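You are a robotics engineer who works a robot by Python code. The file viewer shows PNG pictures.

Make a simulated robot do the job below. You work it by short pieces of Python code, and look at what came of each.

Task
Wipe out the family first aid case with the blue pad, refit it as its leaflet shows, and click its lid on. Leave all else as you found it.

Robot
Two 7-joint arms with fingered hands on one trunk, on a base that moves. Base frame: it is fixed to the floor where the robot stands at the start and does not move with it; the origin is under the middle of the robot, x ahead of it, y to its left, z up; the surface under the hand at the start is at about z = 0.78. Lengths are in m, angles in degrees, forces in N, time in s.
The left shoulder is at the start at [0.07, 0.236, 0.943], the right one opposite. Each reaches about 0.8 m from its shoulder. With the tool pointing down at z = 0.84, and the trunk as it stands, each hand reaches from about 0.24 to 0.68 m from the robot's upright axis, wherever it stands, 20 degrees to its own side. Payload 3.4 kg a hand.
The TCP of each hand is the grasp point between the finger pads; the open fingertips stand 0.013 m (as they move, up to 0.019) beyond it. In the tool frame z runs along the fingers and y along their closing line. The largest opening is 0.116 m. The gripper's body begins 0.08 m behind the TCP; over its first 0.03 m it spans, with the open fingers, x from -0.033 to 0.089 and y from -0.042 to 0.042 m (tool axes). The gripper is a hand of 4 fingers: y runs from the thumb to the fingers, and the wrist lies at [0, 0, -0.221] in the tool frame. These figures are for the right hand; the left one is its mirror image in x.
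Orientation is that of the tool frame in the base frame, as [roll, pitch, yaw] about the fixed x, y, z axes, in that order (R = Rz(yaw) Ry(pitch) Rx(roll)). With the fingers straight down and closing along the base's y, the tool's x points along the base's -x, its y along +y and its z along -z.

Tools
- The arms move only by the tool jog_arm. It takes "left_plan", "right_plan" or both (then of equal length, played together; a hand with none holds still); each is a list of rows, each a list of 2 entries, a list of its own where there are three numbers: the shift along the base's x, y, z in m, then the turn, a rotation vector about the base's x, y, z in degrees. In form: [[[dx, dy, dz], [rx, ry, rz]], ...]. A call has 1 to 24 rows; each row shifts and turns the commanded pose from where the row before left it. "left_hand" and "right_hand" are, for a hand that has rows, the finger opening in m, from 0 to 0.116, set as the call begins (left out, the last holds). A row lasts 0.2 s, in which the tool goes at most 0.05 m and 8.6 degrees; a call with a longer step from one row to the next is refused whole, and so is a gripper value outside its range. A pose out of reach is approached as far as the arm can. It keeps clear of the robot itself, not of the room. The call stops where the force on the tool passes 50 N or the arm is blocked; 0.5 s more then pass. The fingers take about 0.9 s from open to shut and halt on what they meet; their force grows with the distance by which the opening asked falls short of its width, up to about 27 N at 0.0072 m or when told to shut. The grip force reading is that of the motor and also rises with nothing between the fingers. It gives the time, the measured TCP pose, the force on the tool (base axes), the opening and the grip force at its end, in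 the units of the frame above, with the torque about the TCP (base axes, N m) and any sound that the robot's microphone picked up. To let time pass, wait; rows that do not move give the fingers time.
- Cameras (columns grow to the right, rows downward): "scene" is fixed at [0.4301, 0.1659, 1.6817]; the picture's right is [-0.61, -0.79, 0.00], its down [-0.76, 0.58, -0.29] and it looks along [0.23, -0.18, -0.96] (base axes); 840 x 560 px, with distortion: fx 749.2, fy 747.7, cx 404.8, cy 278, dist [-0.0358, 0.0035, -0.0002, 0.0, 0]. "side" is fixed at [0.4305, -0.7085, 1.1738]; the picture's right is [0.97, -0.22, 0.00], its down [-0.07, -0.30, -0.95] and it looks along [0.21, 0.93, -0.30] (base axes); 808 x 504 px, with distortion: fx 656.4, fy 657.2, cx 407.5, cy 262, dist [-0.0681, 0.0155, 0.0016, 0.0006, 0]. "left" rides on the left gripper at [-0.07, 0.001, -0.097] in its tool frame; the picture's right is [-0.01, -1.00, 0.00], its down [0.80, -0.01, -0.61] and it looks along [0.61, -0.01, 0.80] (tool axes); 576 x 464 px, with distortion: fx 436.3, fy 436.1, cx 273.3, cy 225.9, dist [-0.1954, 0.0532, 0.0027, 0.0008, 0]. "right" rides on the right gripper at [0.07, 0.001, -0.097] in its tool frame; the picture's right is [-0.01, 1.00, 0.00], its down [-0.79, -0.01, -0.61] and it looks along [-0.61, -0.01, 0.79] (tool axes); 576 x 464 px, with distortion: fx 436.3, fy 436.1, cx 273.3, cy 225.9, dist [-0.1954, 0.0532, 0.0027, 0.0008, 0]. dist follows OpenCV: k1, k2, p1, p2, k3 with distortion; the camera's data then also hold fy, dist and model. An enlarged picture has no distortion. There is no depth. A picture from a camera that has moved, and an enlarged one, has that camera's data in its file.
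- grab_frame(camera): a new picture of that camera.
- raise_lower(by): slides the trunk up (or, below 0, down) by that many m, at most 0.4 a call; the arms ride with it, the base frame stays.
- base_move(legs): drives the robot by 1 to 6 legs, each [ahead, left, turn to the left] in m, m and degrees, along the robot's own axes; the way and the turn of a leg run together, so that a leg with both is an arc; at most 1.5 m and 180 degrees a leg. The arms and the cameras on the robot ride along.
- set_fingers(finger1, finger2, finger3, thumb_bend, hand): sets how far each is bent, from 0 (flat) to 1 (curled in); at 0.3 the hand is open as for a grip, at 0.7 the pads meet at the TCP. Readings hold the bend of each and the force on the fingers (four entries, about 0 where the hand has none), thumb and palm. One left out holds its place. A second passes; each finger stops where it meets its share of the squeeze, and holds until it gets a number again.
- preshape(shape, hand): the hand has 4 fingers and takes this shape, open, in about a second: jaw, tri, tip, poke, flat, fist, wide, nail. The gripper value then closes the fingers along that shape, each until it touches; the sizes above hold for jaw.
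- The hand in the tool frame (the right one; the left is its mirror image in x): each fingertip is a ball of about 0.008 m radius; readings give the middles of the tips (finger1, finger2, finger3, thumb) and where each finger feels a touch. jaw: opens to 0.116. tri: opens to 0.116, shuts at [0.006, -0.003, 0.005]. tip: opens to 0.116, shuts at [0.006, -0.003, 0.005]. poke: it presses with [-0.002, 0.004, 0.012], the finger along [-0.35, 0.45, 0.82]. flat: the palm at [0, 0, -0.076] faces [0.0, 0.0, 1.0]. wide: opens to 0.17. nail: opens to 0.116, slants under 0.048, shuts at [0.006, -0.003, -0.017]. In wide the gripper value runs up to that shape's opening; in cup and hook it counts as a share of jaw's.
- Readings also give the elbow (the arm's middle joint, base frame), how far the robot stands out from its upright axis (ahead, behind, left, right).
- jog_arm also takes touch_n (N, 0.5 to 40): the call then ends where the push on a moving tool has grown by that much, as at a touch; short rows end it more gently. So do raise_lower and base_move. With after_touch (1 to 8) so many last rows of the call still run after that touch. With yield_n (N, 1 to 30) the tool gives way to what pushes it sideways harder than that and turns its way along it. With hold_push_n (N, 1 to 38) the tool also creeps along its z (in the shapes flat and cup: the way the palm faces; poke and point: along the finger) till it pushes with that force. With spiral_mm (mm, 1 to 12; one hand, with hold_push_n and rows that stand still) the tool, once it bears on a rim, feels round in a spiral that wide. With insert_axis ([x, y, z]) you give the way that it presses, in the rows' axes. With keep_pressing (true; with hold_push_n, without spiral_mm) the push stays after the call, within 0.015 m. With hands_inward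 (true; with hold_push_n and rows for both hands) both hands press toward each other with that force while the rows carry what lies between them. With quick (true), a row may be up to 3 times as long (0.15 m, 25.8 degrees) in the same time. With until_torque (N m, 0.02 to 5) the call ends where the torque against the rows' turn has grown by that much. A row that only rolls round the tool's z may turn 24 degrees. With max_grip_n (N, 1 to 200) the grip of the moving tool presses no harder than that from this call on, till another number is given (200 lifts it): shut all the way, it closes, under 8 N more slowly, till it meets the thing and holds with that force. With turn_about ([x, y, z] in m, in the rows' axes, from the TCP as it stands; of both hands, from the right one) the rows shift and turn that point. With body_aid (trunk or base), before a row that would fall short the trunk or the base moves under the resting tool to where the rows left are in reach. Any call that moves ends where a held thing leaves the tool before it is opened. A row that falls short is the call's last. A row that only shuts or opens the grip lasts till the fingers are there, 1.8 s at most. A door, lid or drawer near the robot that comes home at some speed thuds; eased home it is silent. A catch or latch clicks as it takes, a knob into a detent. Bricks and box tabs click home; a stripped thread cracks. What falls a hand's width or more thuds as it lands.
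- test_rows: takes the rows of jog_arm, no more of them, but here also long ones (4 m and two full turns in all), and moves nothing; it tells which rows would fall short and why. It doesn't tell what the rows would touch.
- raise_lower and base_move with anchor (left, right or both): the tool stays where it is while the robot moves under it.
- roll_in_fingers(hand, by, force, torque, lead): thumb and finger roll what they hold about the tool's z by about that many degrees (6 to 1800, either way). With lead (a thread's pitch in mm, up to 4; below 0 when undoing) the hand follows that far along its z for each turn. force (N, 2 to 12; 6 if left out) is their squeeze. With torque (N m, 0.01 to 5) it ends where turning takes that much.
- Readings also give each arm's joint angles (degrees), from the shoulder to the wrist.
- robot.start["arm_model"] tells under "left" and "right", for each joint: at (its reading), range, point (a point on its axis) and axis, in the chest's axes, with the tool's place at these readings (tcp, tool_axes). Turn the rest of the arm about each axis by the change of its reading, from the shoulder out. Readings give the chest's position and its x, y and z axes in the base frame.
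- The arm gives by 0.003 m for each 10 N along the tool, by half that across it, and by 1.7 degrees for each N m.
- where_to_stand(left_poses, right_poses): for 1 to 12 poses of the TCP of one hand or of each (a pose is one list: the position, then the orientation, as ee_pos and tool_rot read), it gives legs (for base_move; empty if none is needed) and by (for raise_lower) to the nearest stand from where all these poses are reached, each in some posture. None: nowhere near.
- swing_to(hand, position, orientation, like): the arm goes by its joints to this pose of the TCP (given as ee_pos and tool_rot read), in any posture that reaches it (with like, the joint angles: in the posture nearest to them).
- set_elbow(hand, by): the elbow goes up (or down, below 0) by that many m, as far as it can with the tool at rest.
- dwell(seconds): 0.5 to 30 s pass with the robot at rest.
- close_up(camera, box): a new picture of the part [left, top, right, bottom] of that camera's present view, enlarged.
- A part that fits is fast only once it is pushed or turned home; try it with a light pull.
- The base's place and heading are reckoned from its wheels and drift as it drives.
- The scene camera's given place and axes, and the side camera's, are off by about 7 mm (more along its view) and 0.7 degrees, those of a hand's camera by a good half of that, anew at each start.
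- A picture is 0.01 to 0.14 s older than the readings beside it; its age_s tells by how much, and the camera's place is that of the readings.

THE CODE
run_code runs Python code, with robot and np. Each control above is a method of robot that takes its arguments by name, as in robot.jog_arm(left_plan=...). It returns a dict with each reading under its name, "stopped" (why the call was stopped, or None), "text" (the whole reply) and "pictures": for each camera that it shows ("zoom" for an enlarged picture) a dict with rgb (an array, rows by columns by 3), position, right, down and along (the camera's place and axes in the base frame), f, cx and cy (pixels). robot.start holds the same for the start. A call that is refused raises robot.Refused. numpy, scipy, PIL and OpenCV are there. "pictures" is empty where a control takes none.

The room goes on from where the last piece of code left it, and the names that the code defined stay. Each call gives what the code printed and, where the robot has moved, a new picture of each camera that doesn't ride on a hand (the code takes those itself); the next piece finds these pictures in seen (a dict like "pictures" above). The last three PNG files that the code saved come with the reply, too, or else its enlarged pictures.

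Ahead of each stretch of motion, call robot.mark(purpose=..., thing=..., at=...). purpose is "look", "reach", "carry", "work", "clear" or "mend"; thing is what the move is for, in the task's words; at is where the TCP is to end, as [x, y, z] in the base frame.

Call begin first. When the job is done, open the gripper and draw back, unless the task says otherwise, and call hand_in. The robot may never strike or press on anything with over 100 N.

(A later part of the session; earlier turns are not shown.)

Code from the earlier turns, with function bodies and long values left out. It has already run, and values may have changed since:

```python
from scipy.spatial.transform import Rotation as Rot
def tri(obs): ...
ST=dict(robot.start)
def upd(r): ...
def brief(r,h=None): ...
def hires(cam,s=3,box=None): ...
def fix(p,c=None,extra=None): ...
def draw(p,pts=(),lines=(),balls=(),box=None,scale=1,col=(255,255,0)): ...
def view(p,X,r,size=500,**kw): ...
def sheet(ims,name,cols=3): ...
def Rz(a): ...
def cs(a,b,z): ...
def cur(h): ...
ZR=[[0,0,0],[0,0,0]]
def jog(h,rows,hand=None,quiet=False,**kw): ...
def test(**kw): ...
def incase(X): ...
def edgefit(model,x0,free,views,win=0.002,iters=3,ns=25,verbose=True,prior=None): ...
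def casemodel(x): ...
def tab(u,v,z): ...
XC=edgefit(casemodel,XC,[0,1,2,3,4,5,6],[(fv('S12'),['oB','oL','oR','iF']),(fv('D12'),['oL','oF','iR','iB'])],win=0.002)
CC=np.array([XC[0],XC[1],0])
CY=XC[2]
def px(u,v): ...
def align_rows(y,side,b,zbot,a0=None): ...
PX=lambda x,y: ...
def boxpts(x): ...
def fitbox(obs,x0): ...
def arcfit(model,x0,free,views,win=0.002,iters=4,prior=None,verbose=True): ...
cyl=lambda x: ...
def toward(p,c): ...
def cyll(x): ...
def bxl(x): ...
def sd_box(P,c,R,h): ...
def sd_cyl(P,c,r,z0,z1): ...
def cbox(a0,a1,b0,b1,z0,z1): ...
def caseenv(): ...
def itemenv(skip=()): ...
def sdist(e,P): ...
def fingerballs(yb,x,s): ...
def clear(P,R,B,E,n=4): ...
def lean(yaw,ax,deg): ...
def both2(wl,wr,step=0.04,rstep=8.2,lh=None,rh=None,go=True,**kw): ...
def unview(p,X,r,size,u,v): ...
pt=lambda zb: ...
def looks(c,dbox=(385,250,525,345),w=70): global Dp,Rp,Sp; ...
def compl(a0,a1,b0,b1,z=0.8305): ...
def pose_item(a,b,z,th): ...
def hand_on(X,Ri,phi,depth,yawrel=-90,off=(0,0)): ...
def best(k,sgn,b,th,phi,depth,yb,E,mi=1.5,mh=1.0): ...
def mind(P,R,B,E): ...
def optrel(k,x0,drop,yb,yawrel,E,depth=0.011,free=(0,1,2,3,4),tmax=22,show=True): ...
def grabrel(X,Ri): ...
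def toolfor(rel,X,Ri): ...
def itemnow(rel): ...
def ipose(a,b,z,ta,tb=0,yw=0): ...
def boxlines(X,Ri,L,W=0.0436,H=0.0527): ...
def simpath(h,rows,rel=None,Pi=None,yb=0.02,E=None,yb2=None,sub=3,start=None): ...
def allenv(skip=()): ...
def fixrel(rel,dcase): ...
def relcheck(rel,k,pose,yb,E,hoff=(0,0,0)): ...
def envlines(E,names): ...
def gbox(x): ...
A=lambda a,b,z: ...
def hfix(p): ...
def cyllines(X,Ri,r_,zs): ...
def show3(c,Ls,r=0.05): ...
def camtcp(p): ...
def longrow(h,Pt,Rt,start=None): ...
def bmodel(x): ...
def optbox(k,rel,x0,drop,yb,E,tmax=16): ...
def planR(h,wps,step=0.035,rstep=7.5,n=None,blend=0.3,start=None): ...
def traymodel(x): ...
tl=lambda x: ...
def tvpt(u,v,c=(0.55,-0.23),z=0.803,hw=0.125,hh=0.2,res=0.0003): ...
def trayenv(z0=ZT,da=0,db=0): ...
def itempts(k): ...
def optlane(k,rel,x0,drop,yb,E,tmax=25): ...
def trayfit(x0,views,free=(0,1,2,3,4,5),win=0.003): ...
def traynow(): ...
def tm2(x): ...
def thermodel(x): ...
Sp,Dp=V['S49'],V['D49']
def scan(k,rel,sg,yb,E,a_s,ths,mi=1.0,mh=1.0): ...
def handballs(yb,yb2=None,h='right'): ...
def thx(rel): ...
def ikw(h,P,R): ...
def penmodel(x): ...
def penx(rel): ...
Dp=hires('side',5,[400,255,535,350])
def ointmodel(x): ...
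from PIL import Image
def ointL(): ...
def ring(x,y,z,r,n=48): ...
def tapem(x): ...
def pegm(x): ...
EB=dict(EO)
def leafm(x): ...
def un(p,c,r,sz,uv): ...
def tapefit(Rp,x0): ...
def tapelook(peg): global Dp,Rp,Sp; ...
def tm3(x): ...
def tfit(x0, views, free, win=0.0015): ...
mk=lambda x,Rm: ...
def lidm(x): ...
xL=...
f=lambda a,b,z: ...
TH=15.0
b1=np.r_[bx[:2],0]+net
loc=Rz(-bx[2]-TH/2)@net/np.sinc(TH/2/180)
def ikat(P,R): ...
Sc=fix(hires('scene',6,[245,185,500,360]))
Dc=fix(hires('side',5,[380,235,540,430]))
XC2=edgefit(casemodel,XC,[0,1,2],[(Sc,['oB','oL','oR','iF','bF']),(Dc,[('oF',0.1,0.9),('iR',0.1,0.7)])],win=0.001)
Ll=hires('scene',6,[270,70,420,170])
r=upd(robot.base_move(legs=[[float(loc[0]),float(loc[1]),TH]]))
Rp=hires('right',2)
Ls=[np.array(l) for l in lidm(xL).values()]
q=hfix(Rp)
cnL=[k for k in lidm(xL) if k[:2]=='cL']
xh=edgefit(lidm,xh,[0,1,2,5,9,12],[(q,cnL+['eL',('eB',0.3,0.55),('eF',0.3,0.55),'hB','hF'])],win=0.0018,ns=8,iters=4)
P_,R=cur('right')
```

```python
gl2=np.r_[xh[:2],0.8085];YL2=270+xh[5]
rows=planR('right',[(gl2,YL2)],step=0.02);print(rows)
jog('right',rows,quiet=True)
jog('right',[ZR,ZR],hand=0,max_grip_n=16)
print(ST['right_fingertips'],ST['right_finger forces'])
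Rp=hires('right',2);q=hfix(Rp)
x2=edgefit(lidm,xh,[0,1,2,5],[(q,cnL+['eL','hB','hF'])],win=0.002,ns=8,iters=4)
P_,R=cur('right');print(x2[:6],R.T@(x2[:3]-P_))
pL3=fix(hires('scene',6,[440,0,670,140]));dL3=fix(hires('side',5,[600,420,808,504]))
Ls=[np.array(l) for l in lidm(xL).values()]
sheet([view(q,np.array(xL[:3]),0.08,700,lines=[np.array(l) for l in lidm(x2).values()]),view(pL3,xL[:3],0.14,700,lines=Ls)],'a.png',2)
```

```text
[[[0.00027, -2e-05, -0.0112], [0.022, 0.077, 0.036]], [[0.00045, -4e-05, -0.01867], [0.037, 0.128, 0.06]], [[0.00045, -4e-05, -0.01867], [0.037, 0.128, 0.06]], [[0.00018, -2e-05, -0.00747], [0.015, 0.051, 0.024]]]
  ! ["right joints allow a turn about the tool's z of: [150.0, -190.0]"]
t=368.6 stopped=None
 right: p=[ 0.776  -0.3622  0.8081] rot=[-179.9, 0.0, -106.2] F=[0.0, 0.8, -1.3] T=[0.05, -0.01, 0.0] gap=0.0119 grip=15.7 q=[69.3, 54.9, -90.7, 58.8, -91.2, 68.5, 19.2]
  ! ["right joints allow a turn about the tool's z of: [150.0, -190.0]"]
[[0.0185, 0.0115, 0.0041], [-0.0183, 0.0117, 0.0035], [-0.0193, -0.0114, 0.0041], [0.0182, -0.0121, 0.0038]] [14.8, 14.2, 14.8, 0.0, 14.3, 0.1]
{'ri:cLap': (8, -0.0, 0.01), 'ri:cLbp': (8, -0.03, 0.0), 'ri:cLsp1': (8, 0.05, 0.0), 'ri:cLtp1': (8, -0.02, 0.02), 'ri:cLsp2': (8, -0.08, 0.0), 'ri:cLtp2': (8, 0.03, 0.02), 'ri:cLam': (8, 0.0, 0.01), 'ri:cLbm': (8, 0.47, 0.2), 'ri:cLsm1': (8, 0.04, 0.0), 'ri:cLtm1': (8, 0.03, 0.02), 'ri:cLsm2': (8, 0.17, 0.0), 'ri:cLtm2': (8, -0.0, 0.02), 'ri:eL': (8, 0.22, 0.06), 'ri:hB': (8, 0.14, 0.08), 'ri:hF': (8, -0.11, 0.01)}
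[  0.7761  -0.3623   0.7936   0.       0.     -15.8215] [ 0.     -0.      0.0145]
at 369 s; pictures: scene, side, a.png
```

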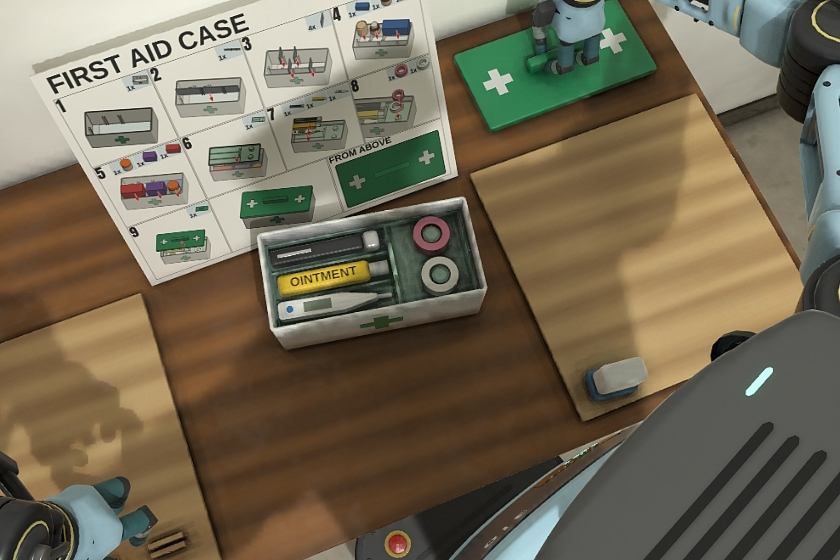

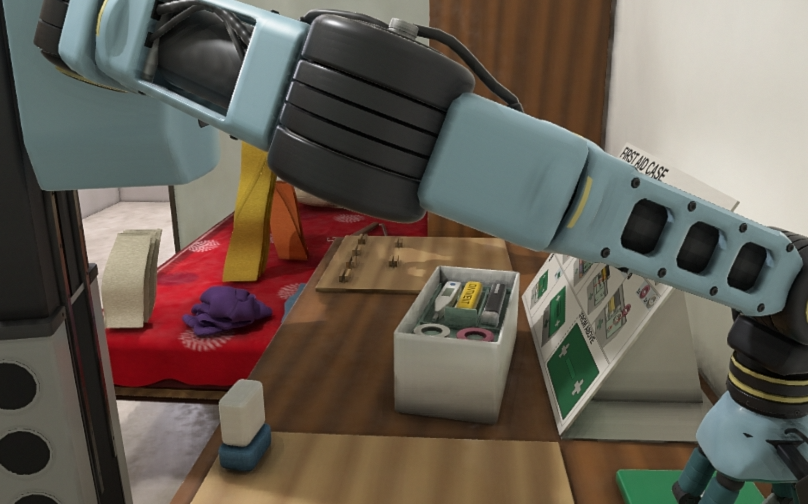

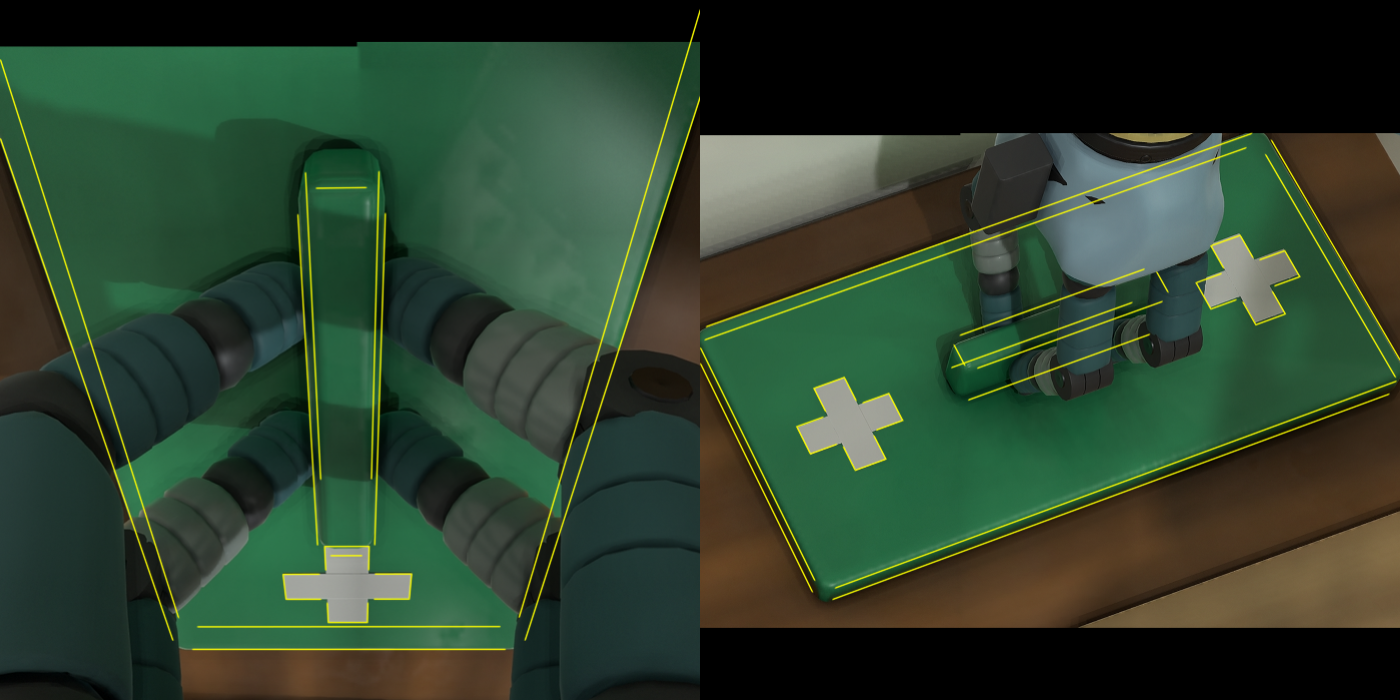

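```python
P_,R=cur('right')
rel=grabrel(x2[:3],Rz(-16.05))
Pi=np.array([[a,b,z] for a in np.linspace(-0.063,0.063,7) for b in np.linspace(-0.128,0.128,15) for z in(0,-0.012)])
X,Ri=ipose(0,0,0.8802+0.012+0.012,0)
Pt,Rt=toolfor(rel,X,Ri);print(Pt,Rot.from_matrix(Rt).as_euler('xyz',degrees=True))
EL={k:v for k,v in EB.items() if k.startswith('wall') or k in('leaflet','pad')}
EL['roomwall']=('b',tab(0.995,0,1.0),Rz(-16),np.array([0.05,1,0.5]))
w=[(P_+[0,0,0.025],None),(tab(0.73,-0.10,0.925),None),(tab(0.655,0.04,0.945),248),(tab(0.640,0.19,0.94),Rt),(Pt,Rt)]
rows=planR('right',w,step=0.03)
print(len(rows));simpath('right',rows,rel,Pi,0.012,EL);print(np.round([r[0]+r[1] for r in rows],3))
test(right_plan=rows)
```

```text
[0.6741 0.035  0.9187] [-179.9       0.     -117.3253]
19
0:roomwall 49|roomwall 36; 1:roomwall 55|roomwall 42; 2:roomwall 73|leaflet 50; 3:roomwall 95|leaflet 43; 4:roomwall 117|leaflet 37; 5:leaflet 136|leaflet 27; 6:leaflet 130|leaflet 19; 7:leaflet 120|leaflet 23; 8:wallB 104|wallR 27; 9:wallB 84|wallB 29; 10:wallR 68|wallR 32; 11:wallB 55|wallB 35; 12:wallR 50|wallB 37; 13:wallB 50|wallB 36; 14:wallR 49|wallR 35; 15:wallB 52|wallB 34; 16:wallB 55|wallF 33; 17:wallB 50|wallF 19; 18:wallF 47|wallB 13
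[[ 0.     0.     0.017  0.     0.     0.   ]
 [-0.015  0.009  0.021  0.     0.     0.   ]
 [-0.019  0.012  0.017  0.     0.     0.   ]
 [-0.019  0.012  0.017  0.     0.     0.   ]
 [-0.019  0.012  0.017  0.     0.     0.   ]
 [-0.018  0.015  0.016  0.     0.     0.   ]
 [-0.013  0.023  0.011  0.003  0.01  -0.618]
 [-0.008  0.027  0.005  0.006  0.018 -1.098]
 [-0.006  0.028  0.004  0.006  0.017 -1.039]
 [-0.006  0.028  0.004  0.006  0.017 -1.039]
 [-0.006  0.028  0.003  0.006  0.017 -1.057]
 [-0.002  0.028  0.002  0.004  0.013 -1.08 ]
 [ 0.002  0.029  0.    -0.008 -0.017 -1.   ]
 [ 0.005  0.028 -0.001 -0.008 -0.017 -1.006]
 [ 0.005  0.028 -0.001 -0.008 -0.017 -1.012]
 [ 0.005  0.028 -0.001 -0.008 -0.017 -1.012]
 [ 0.005  0.028 -0.002 -0.009 -0.02  -1.166]
 [ 0.005  0.024 -0.014  0.     0.     0.   ]
 [ 0.002  0.009 -0.007  0.     0.     0.   ]]
every row is in reach
right fingertips at the last pose, as now bent (base frame): [[0.655, 0.024, 0.917], [0.672, 0.058, 0.917], [0.693, 0.047, 0.917], [0.676, 0.014, 0.917]]
at 369 s; pictures: scene, side
```

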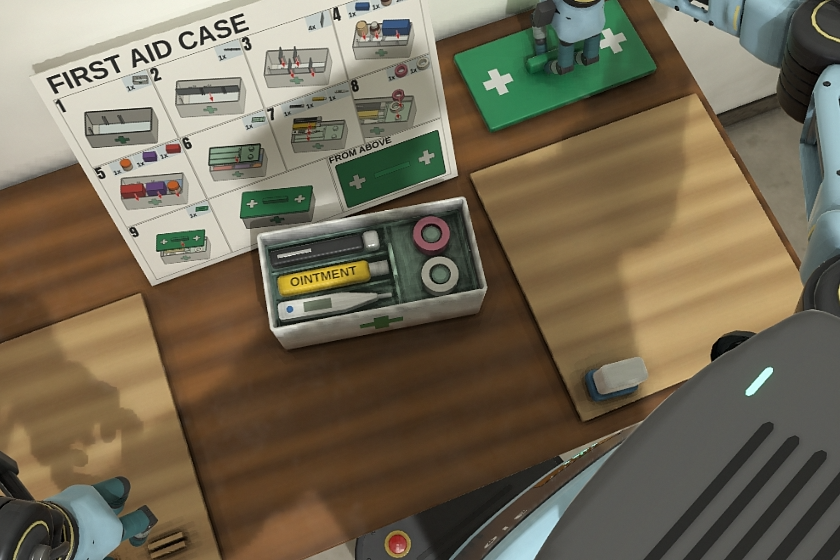

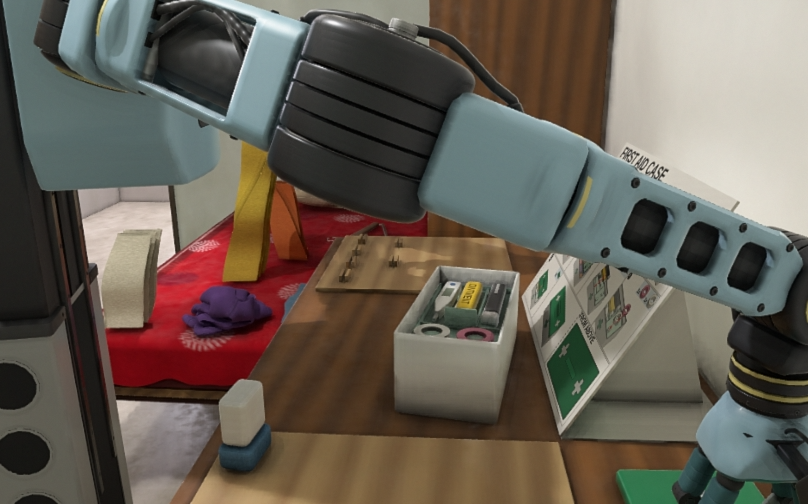

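```python
w=[(P_+[0,0,0.025],None),(tab(0.715,-0.118,0.925),None),(tab(0.645,0.03,0.945),248),(tab(0.638,0.19,0.94),Rt),(Pt,Rt)]
rows=planR('right',w,step=0.029)
print(len(rows));simpath('right',rows,rel,Pi,0.012,EL)
robot.mark(purpose='carry',thing='lid',at=(Pt-[0,0,0.018]).round(4).tolist())
jog('right',rows)
def lidlook():
    global Sp,Dp,Rp
    Sp=fix(hires('scene',6,[240,180,505,360]));Dp=fix(hires('side',6,[380,235,540,360]));Rp=hires('right',2)
def lidguess():
    X,Ri=itemnow(rel);x=x2.copy();x[:3]=X;x[3:6]=Rot.from_matrix(Ri).as_euler('xyz',degrees=True);return x
lidlook();xg=lidguess();print(xg[:6])
Ls=[np.array(l) for l in lidm(xg).values()]
sheet([view(Sp,xg[:3],0.145,1400,lines=Ls)],'a.png',1);sheet([view(Dp,xg[:3]-[0,0,0.01],0.1,1000,lines=Ls)],'b.png',1)
```

```text
20
0:roomwall 49|roomwall 36; 1:roomwall 55|roomwall 42; 2:roomwall 74|leaflet 56; 3:roomwall 97|leaflet 53; 4:roomwall 120|leaflet 51; 5:roomwall 143|leaflet 47; 6:leaflet 153|leaflet 41; 7:leaflet 144|leaflet 39; 8:wallB 126|wallB 31; 9:wallB 105|wallR 28; 10:wallB 86|wallB 31; 11:wallB 69|wallR 34; 12:wallR 56|wallB 36; 13:wallR 50|wallR 37; 14:wallR 50|wallB 36; 15:wallR 49|wallB 35; 16:wallR 53|wallB 34; 17:wallB 56|wallF 33; 18:wallB 50|wallL 19; 19:wallF 47|wallB 12
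t=373.3 stopped=None
 right: p=[0.674  0.0353 0.9201] rot=[180.0, 0.0, -117.3] F=[0.3, -0.4, -2.2] T=[0.0, 0.02, 0.04] gap=0.0119 grip=15.9 q=[79.3, 29.5, -89.8, 106.7, -100.5, 87.8, 103.4]
  ! ["right joints allow a turn about the tool's z of: [70.0, -270.0]"]
[  0.674    0.0353   0.9056   0.0003   0.1    -27.15  ]
at 373 s; pictures: scene, side, a.png, b.png
```

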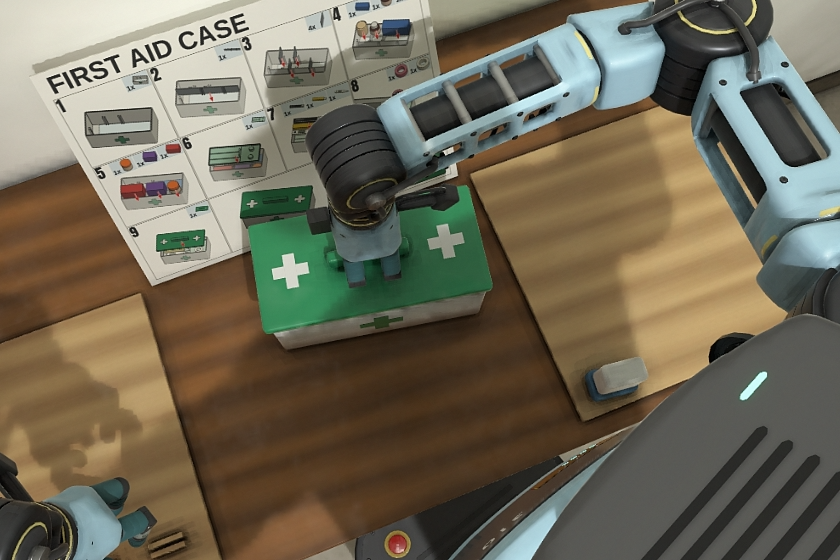

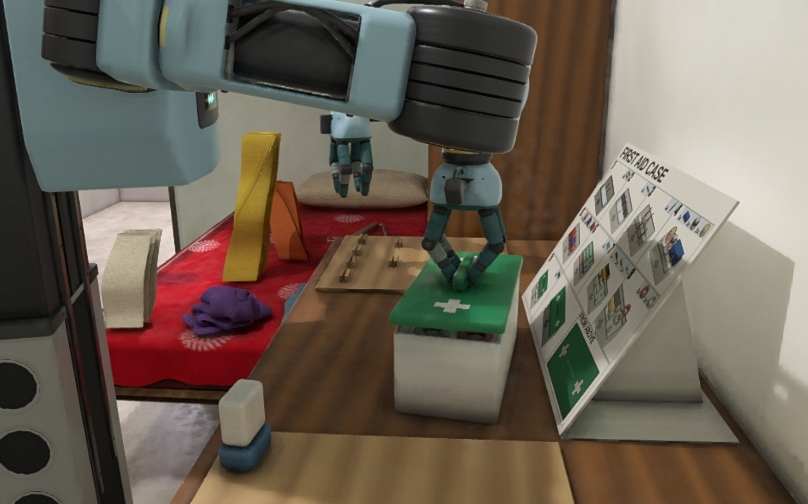

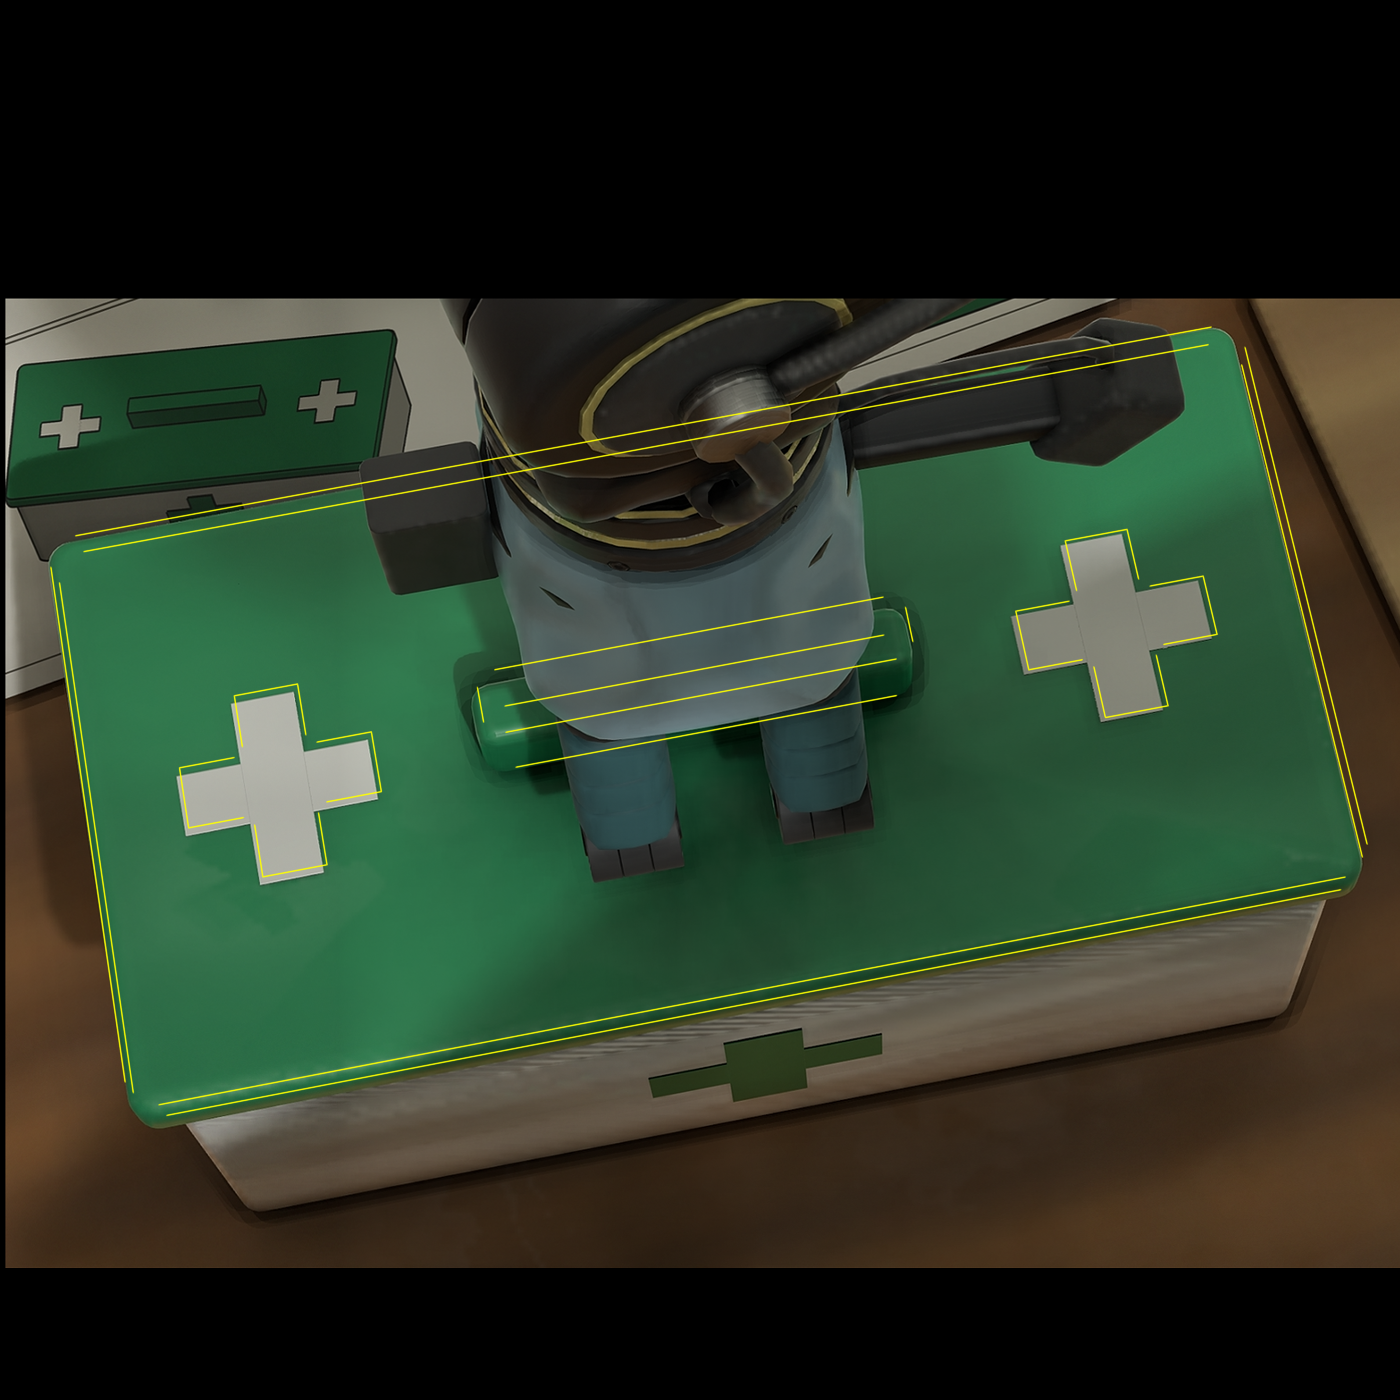

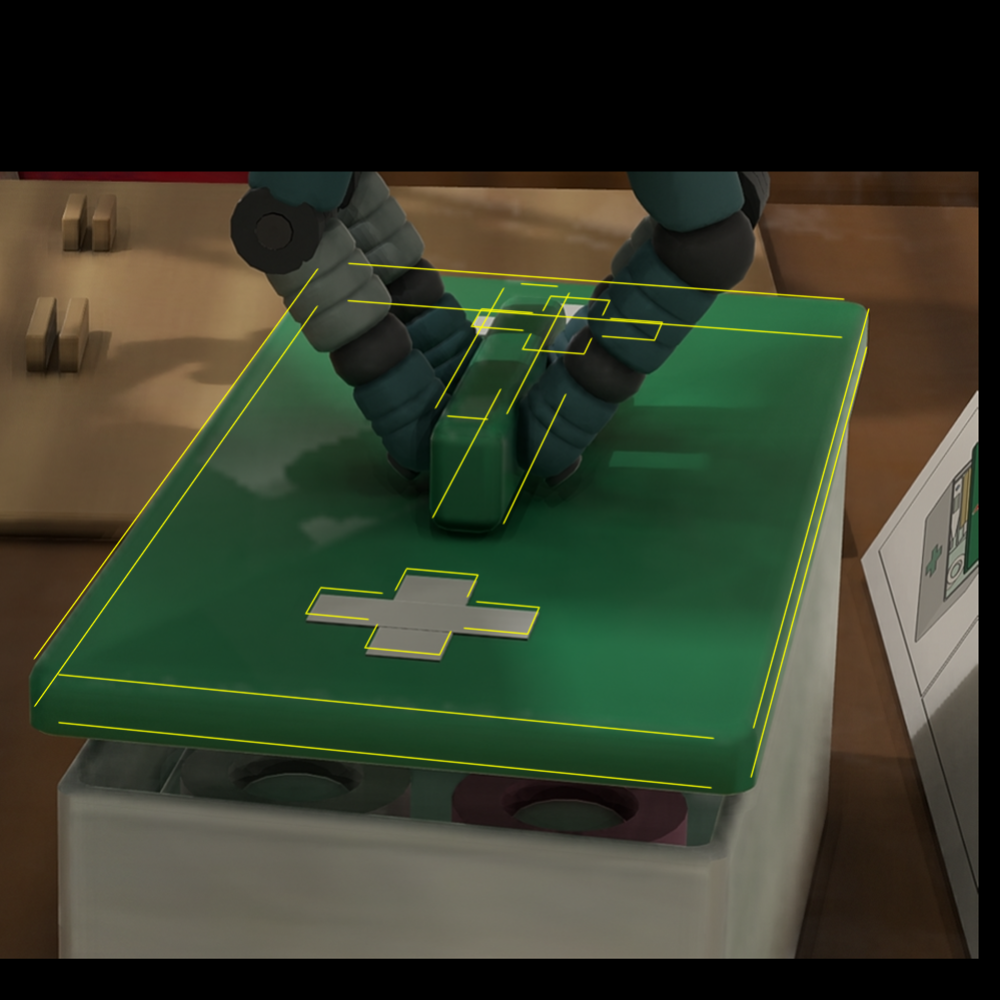

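```python
cn=[k for k in lidm(xL) if k[0]=='c'];cnR=[k for k in cn if k[:2]=='cR']
def lidfit(x0,verbose=False):
    x=np.array(x0)
    x=edgefit(lidm,x,[0,1,2,5],[(Sp,cn),(Dp,cnR)],win=0.002,ns=6,iters=3,verbose=False)
    x=edgefit(lidm,x,[0,1,2,3,4,5],[(Sp,cn+[('eB',0.78,0.97)]),(Dp,cnR+[('eL',0.72,0.97),('eF',0.05,0.75)])],win=0.001,ns=8,iters=3,verbose=verbose)
    Rm=Rz(-CY)@Rot.from_euler('xyz',x[3:6],degrees=True).as_matrix()
    print('lid in case',incase(x[:3]),'rot about a,b,z',Rot.from_matrix(Rm).as_rotvec(degrees=True).round(2))
    return x
xg[9]=0.1265;xg[10]=0.2565;xg[2]-=0.0015
xf=lidfit(xg,True)
Ls=[np.array(l) for l in lidm(xf).values()]+[np.array(casemodel(XC2)[k]) for k in('oF','oR','oB','bF')]
sheet([view(Sp,xg[:3],0.145,1400,lines=Ls)],'a.png',1);sheet([view(Dp,xg[:3]-[0,0,0.01],0.1,1400,lines=Ls)],'b.png',1)
```

```text
{'sc:cLap': (8, -0.02, 0.02), 'sc:cLbp': (8, 0.01, 0.0), 'sc:cLsp1': (8, -0.04, 0.0), 'sc:cLtp1': (8, 0.01, 0.0), 'sc:cLsp2': (8, -0.04, 0.02), 'sc:cLtp2': (8, 0.01, 0.0), 'sc:cLam': (8, -0.03, 0.02), 'sc:cLbm': (8, 0.01, 0.02), 'sc:cLsm1': (8, -0.04, 0.01), 'sc:cLtm1': (8, -0.03, 0.02), 'sc:cLsm2': (8, -0.04, 0.01), 'sc:cLtm2': (8, -0.0, 0.0), 'sc:cRap': (8, 0.03, 0.0), 'sc:cRbp': (8, 0.05, 0.0), 'sc:cRsp1': (8, -0.05, 0.02), 'sc:cRtp1': (8, 0.09, 0.02), 'sc:cRsp2': (8, -0.05, 0.0), 'sc:cRtp2': (8, -0.0, 0.0), 'sc:cRam': (8, -0.0, 0.02), 'sc:cRbm': (8, -0.04, 0.0), 'sc:cRsm1': (8, -0.01, 0.0), 'sc:cRtm1': (8, -0.09, 0.02), 'sc:cRsm2': (8, -0.01, 0.0), 'sc:cRtm2': (8, 0.0, 0.02), 'sc:eB': (8, 0.08, 0.0), 'si:cRap': (8, -0.05, 0.05), 'si:cRbp': (8, -0.02, 0.02), 'si:cRsp1': (8, 0.09, 0.02), 'si:cRtp1': (8, -0.16, 0.02), 'si:cRsp2': (8, 0.01, 0.0), 'si:cRtp2': (8, -0.02, 0.02), 'si:cRam': (8, 0.08, 0.03), 'si:cRbm': (8, -0.04, 0.02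), 'si:cRsm1': (8, -0.1, 0.02), 'si:cRtm1': (8, 0.1, 0.0), 'si:cRsm2': (8, -0.05, 0.02), 'si:cRtm2': (8, -0.04, 0.03), 'si:eL': (8, 0.09, 0.13), 'si:eF': (8, -0.33, 0.2)}
lid in case [-0.0009  0.0012  0.9042] rot about a,b,z [ 0.06 -0.46  0.32]
at 373 s; pictures: a.png, b.png
```

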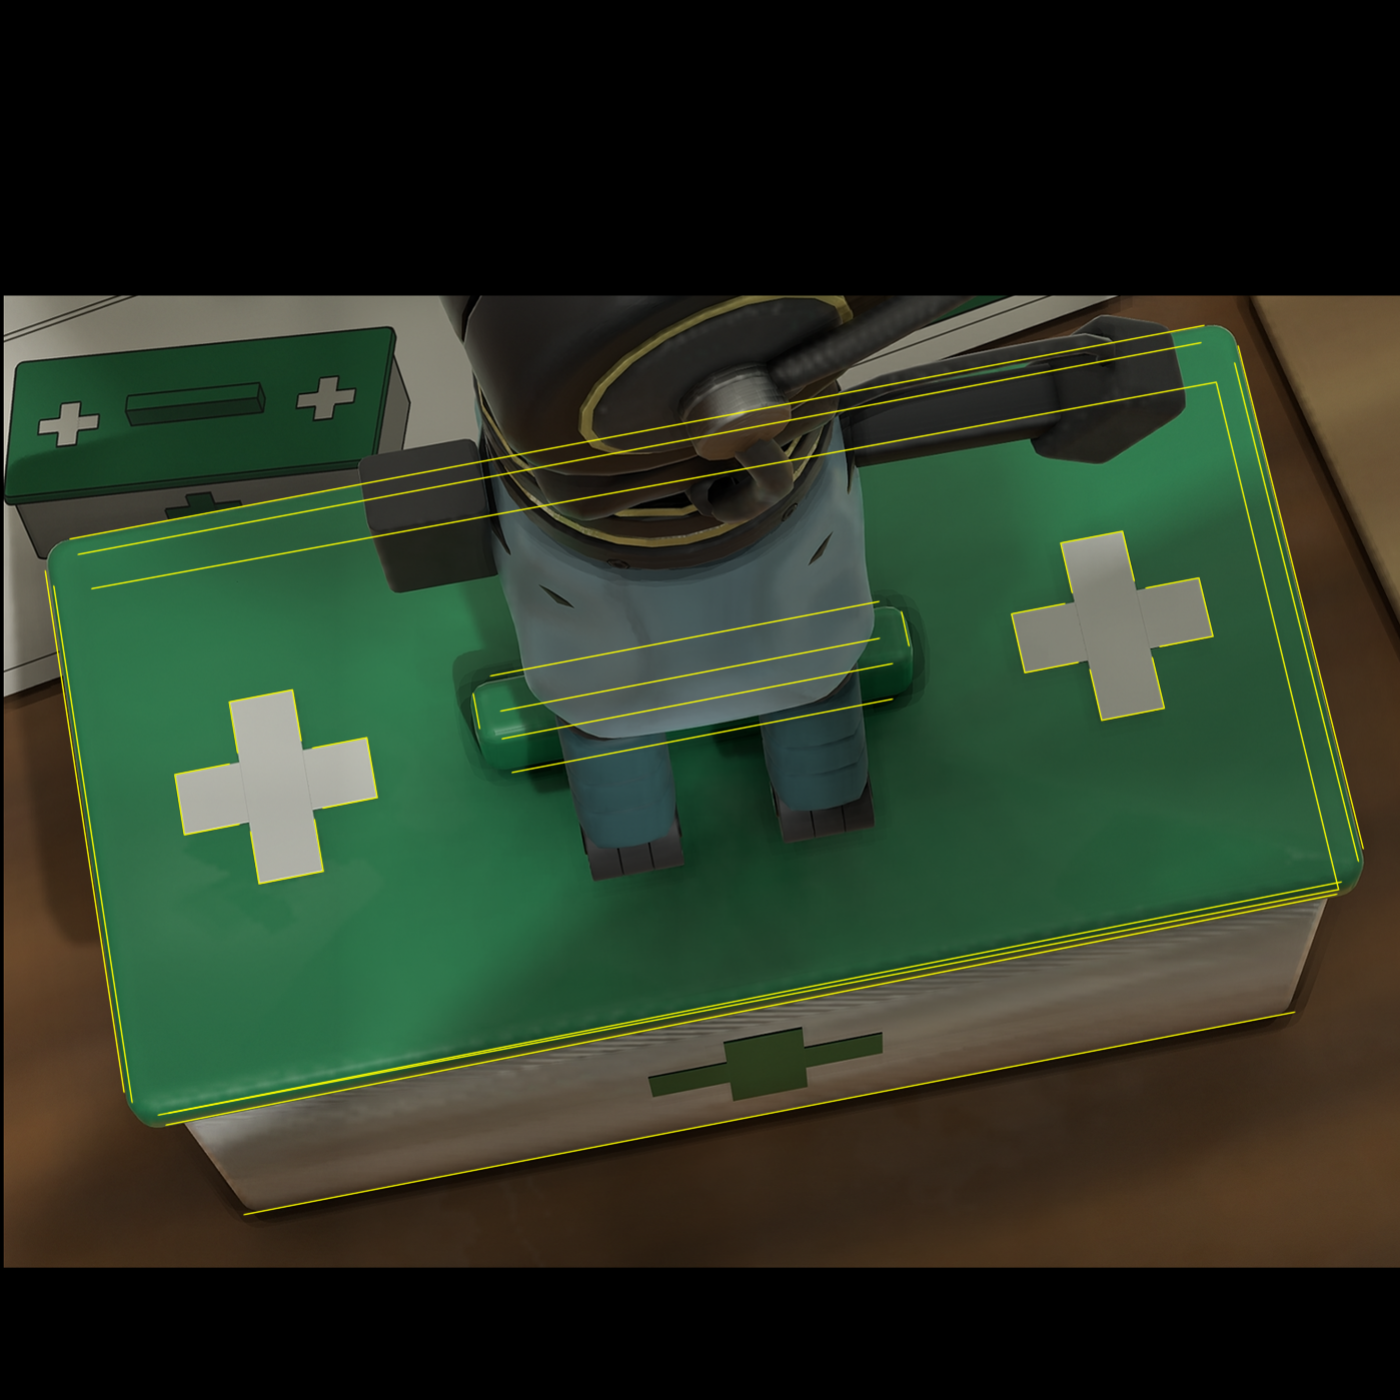

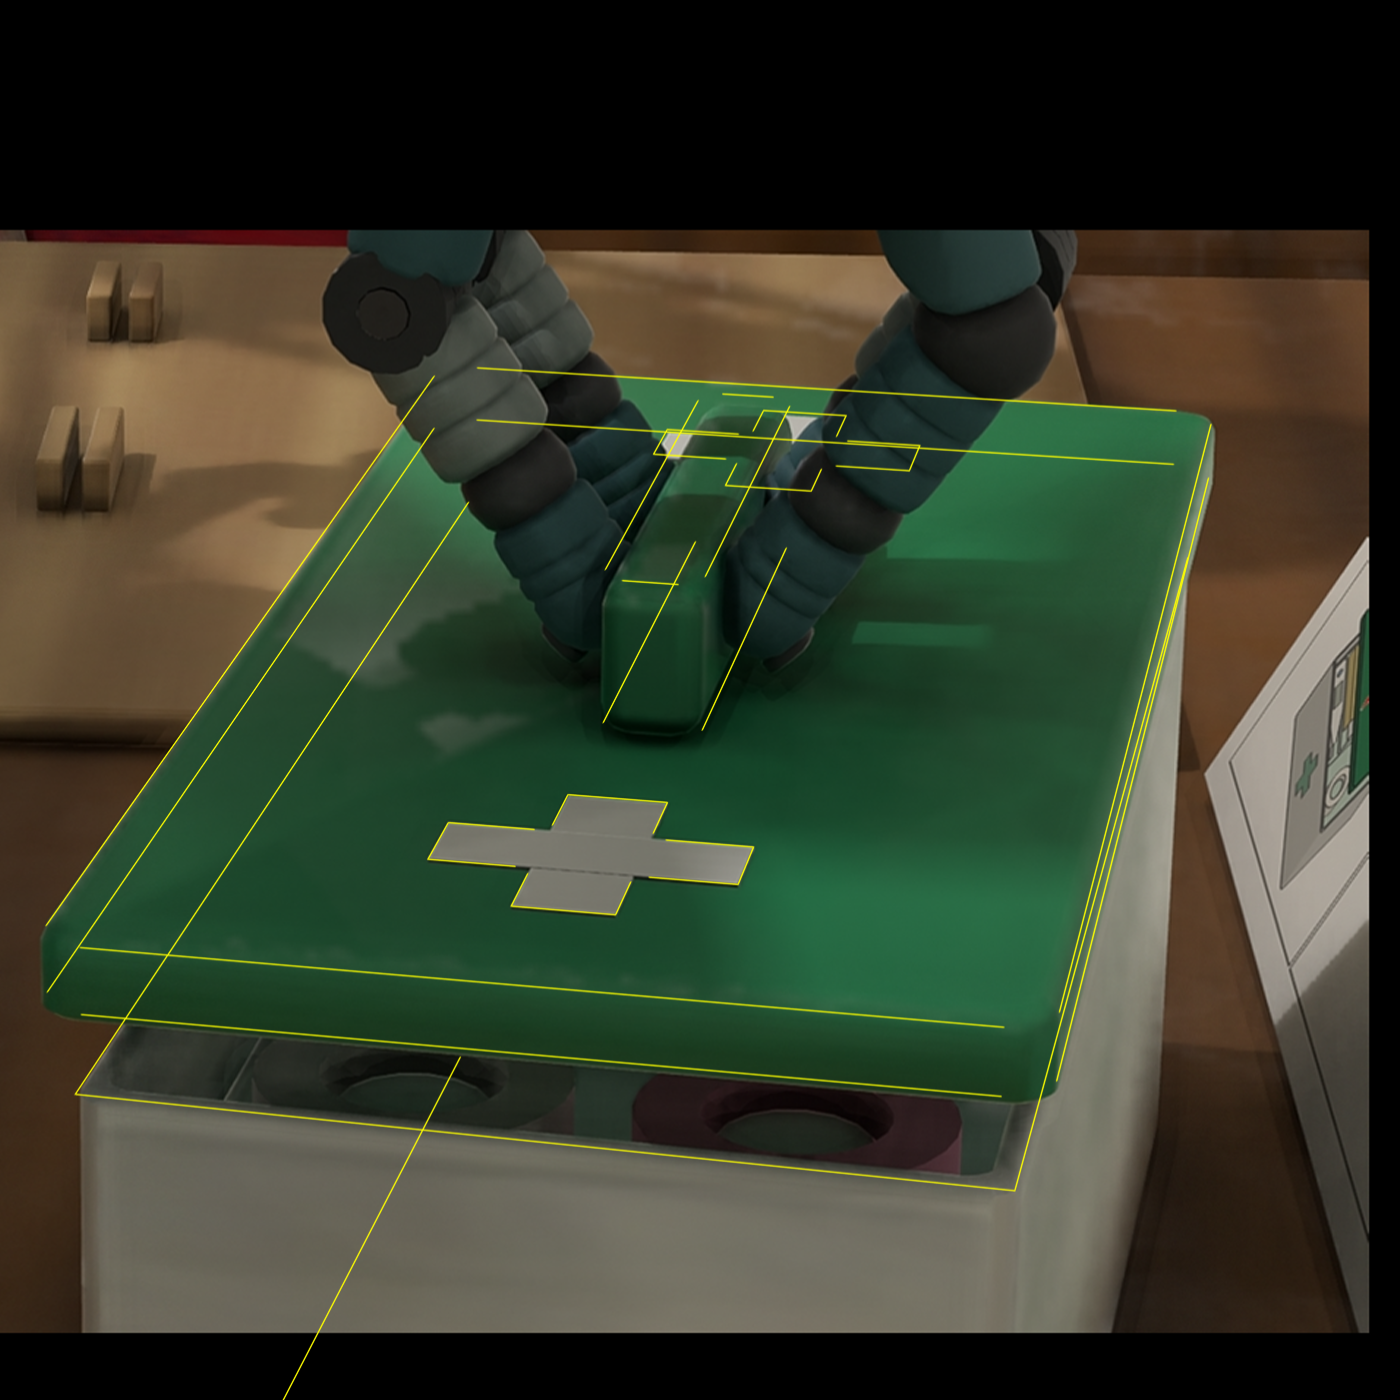

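```python
rv=(Rz(CY)@np.array([-0.05,0.4,-0.35])).tolist()
rows=[[A(1.0,-1.2,-4),rv],[A(0,0,-3),[0,0,0]],[A(0,0,-3),[0,0,0]]]+[[A(0,0,-2.5),[0,0,0]]]*5
r=jog('right',rows,touch_n=3.0)
print([l for l in r['text'].split('\n') if 'sound' in l.lower() or 'click' in l.lower()])
lidlook();x0=xf.copy();x0[:3]=cs(0,0,itemnow(rel)[0][2]-0.001);x0[3:6]=[0,0,CY]
xf2=lidfit(x0)
Ls=[np.array(l) for l in lidm(xf2).values()]+[np.array(casemodel(XC2)[k]) for k in('oF','oR','oB','bF')]
sheet([view(Dp,xf2[:3]-[0,0,0.01],0.1,900,lines=Ls),view(Dp,xf2[:3]-[0,0,0.01],0.1,900)],'b.png',2)
```

```text
t=375.5 stopped=stopped in row 8 (right hand): the force on the tool changed by as much as was asked; the commanded pose now lies on the row's line, as far along as the tool got
 right: p=[0.6743 0.0354 0.9028] rot=[179.5, 0.0, -117.2] F=[-2.3, -0.8, -0.6] T=[0.01, 0.02, 0.03] gap=0.012 grip=15.8 q=[77.6, 29.5, -90.8, 105.5, -101.9, 86.0, 102.3]
  ! ["right joints allow a turn about the tool's z of: [70.0, -270.0]", "stopped in row 8 (right hand): the force on the tool changed by as much as was asked; the commanded pose now lies on the row's line, as far along as the tool got"]
[]
lid in case [0.0002 0.0004 0.8865] rot about a,b,z [ 0.22 -0.01  0.37]
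at 376 s; pictures: scene, side, b.png
```

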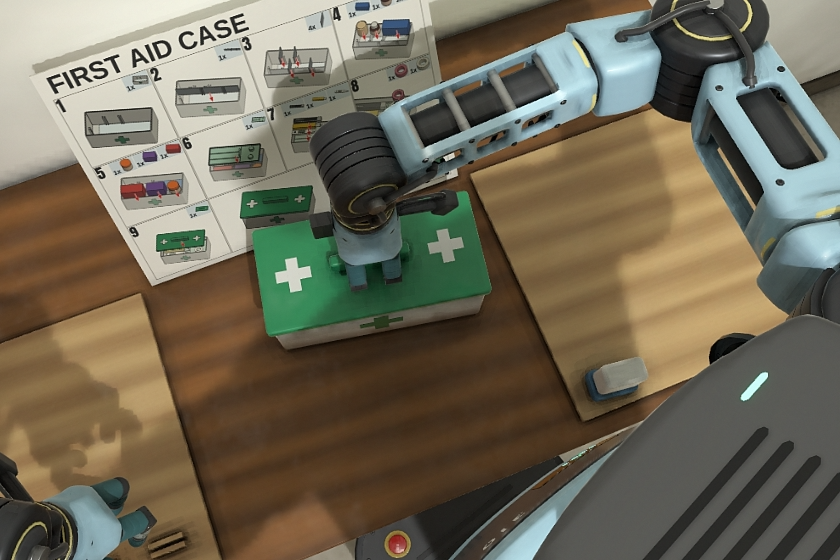

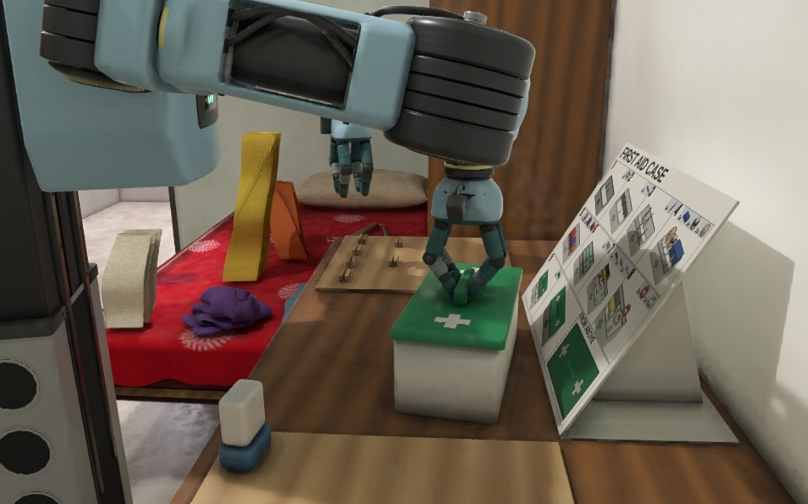

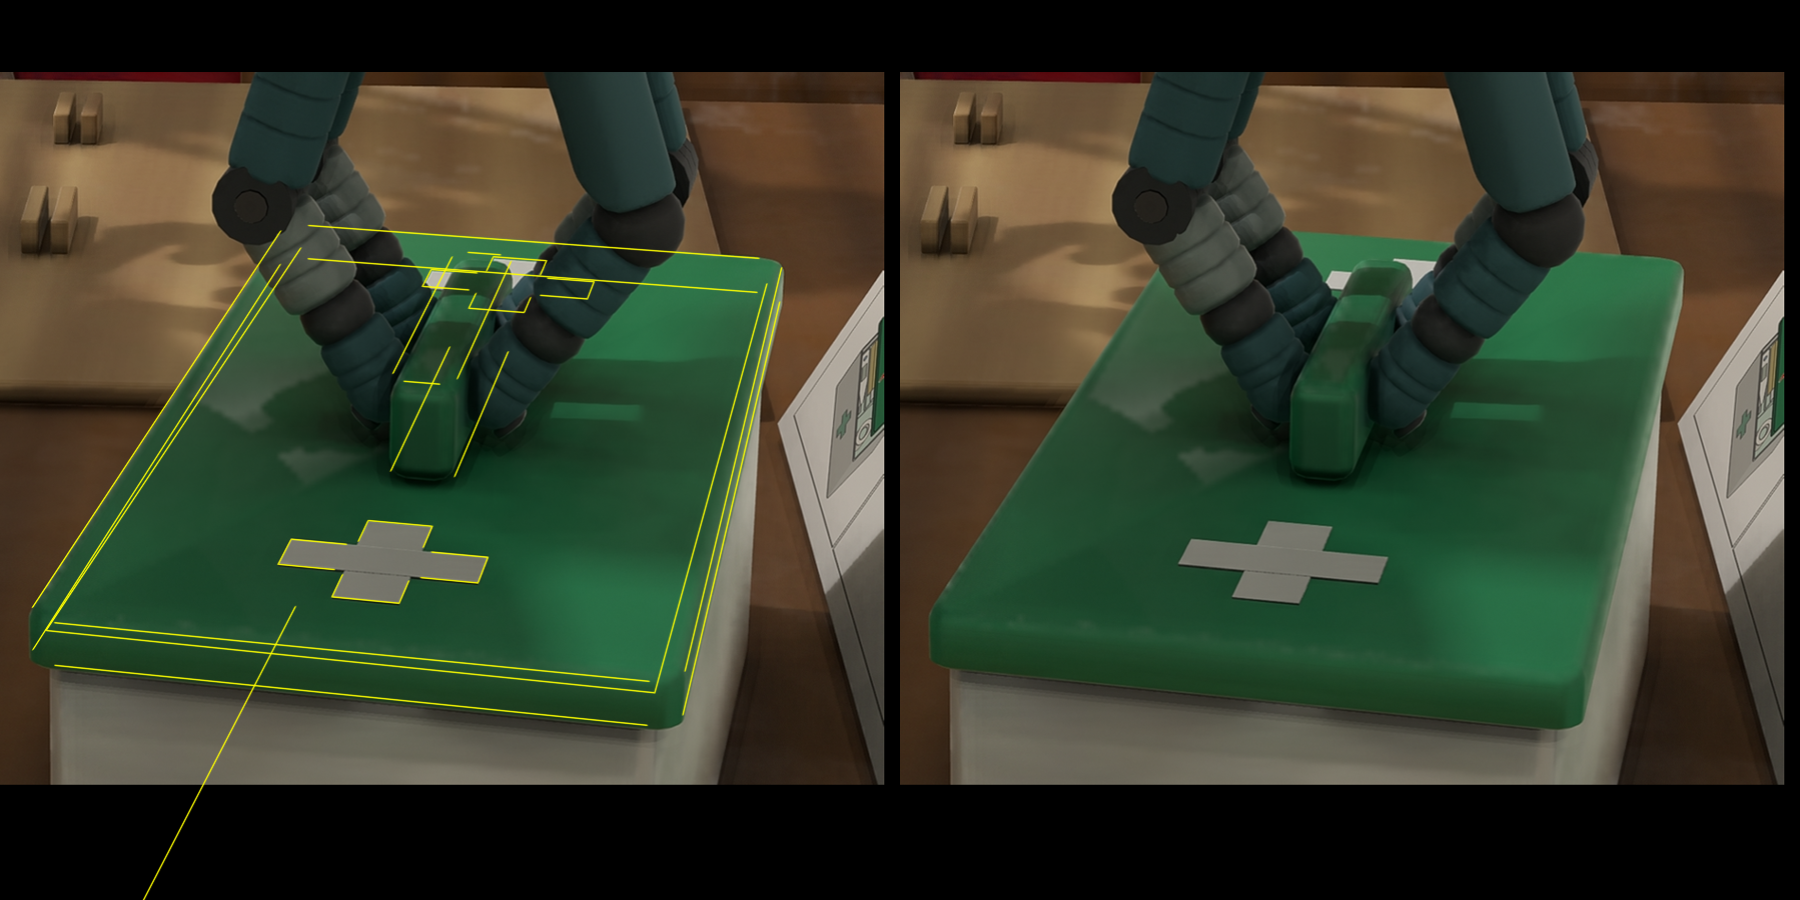

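```python
P_,R=cur('right')
robot.mark(purpose='work',thing='lid',at=(P_-[0,0,0.004]).round(4).tolist())
rows=[[[0,0,-0.002],[0,0,-0.1 if i<3 else 0]] for i in range(7)]
r=jog('right',rows,touch_n=28)
print(r['text'])
lidlook();x0=xf2.copy();x0[2]-=0.002
xf3=lidfit(x0)
Ls=[np.array(l) for l in lidm(xf3).values()]+[np.array(casemodel(XC2)[k]) for k in('oF','oR','oB','bF')]
sheet([view(Dp,xf2[:3]-[0,0,0.01],0.1,900,lines=Ls),view(Dp,xf2[:3]-[0,0,0.01],0.1,900)],'b.png',2)
```

```text
t=377.8 stopped=stopped in row 7 (right hand): the force on the tool changed by as much as was asked; the commanded pose now lies on the row's line, as far along as the tool got
 right: p=[0.6742 0.0347 0.9003] rot=[179.7, 0.0, -117.8] F=[-5.0, -1.9, 3.7] T=[0.02, 0.04, -0.02] gap=0.0125 grip=16.2 q=[77.3, 29.4, -90.9, 105.1, -102.3, 86.0, 102.7]
  ! ["right joints allow a turn about the tool's z of: [70.0, -270.0]", 'heard: snap', "stopped in row 7 (right hand): the force on the tool changed by as much as was asked; the commanded pose now lies on the row's line, as far along as the tool got"]
t: 377.8
left_ee_pos: [0.5881, 0.4075, 0.9562]
left_tool_rot: [180.0, 0.3, -175.0]
left_ft_force: [-0.4, 0.4, 0.2]
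left_torque: [0.01, 0.0, -0.03]
left_finger_gap: 0.0202
left_finger_force: 0.0
left_shape: jaw
left_bend: [0.63, 0.63, 0.63, 0.63]
left_finger forces: [0.1, 0.0, 0.1, 0.0, 0.0, 0.1]
left_fingertips: [[-0.0193, 0.0185, 0.0047], [0.0185, 0.0173, 0.005], [0.0191, -0.0178, 0.0051], [-0.019, -0.0179, 0.0051]]
left_joint angles: [59.4, 92.7, -66.0, 138.2, -94.2, 84.5, -37.6]
left_elbow: [0.3591, 0.609, 1.2078]
right_ee_pos: [0.6742, 0.0347, 0.9003]
right_tool_rot: [179.7, 0.0, -117.8]
right_ft_force: [-5.0, -1.9, 3.7]
right_torque: [0.02, 0.04, -0.02]
right_finger_gap: 0.0125
right_finger_force: 16.2
right_shape: jaw
right_bend: [0.68, 0.67, 0.68, 0.66]
right_finger forces: [16.8, 15.9, 14.8, 0.0, 14.2, 0.0]
right_fingertips: [[0.0185, 0.0115, 0.0041], [-0.0195, 0.0132, 0.0035], [-0.019, -0.0111, 0.0042], [0.0179, -0.0119, 0.0024]]
right_touch: [[0.018, 0.0069, 0.0034], [-0.019, 0.0076, 0.0039], [-0.0177, -0.0062, 0.0045], [0.0174, -0.0074, 0.0028]]
right_joint angles: [77.3, 29.4, -90.9, 105.1, -102.3, 86.0, 102.7]
right_elbow: [0.571, -0.2531, 1.1474]
right joints allow a turn about the tool's z of: [70.0, -270.0]
trunk travel left (down, up): [-0.712, 0.228]
robot x, y, heading: [0.2633, 0.1012, -1.7]
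stands out: [0.475, 0.263, 0.577, 0.401]
chest position: [0.2604, 0.102, 1.2036]
chest axes: [[0.9997, -0.0229, -0.0006], [0.0229, 0.9997, -0.0007], [0.0006, 0.0007, 1.0]]
heard: snap
stopped in row 7 (right hand): the force on the tool changed by as much as was asked; the commanded pose now lies on the row's line, as far along as the tool got
lid in case [-0.0001 -0.      0.8853] rot about a,b,z [ 0.24 -0.01  0.35]
at 378 s; pictures: scene, side, b.png
```

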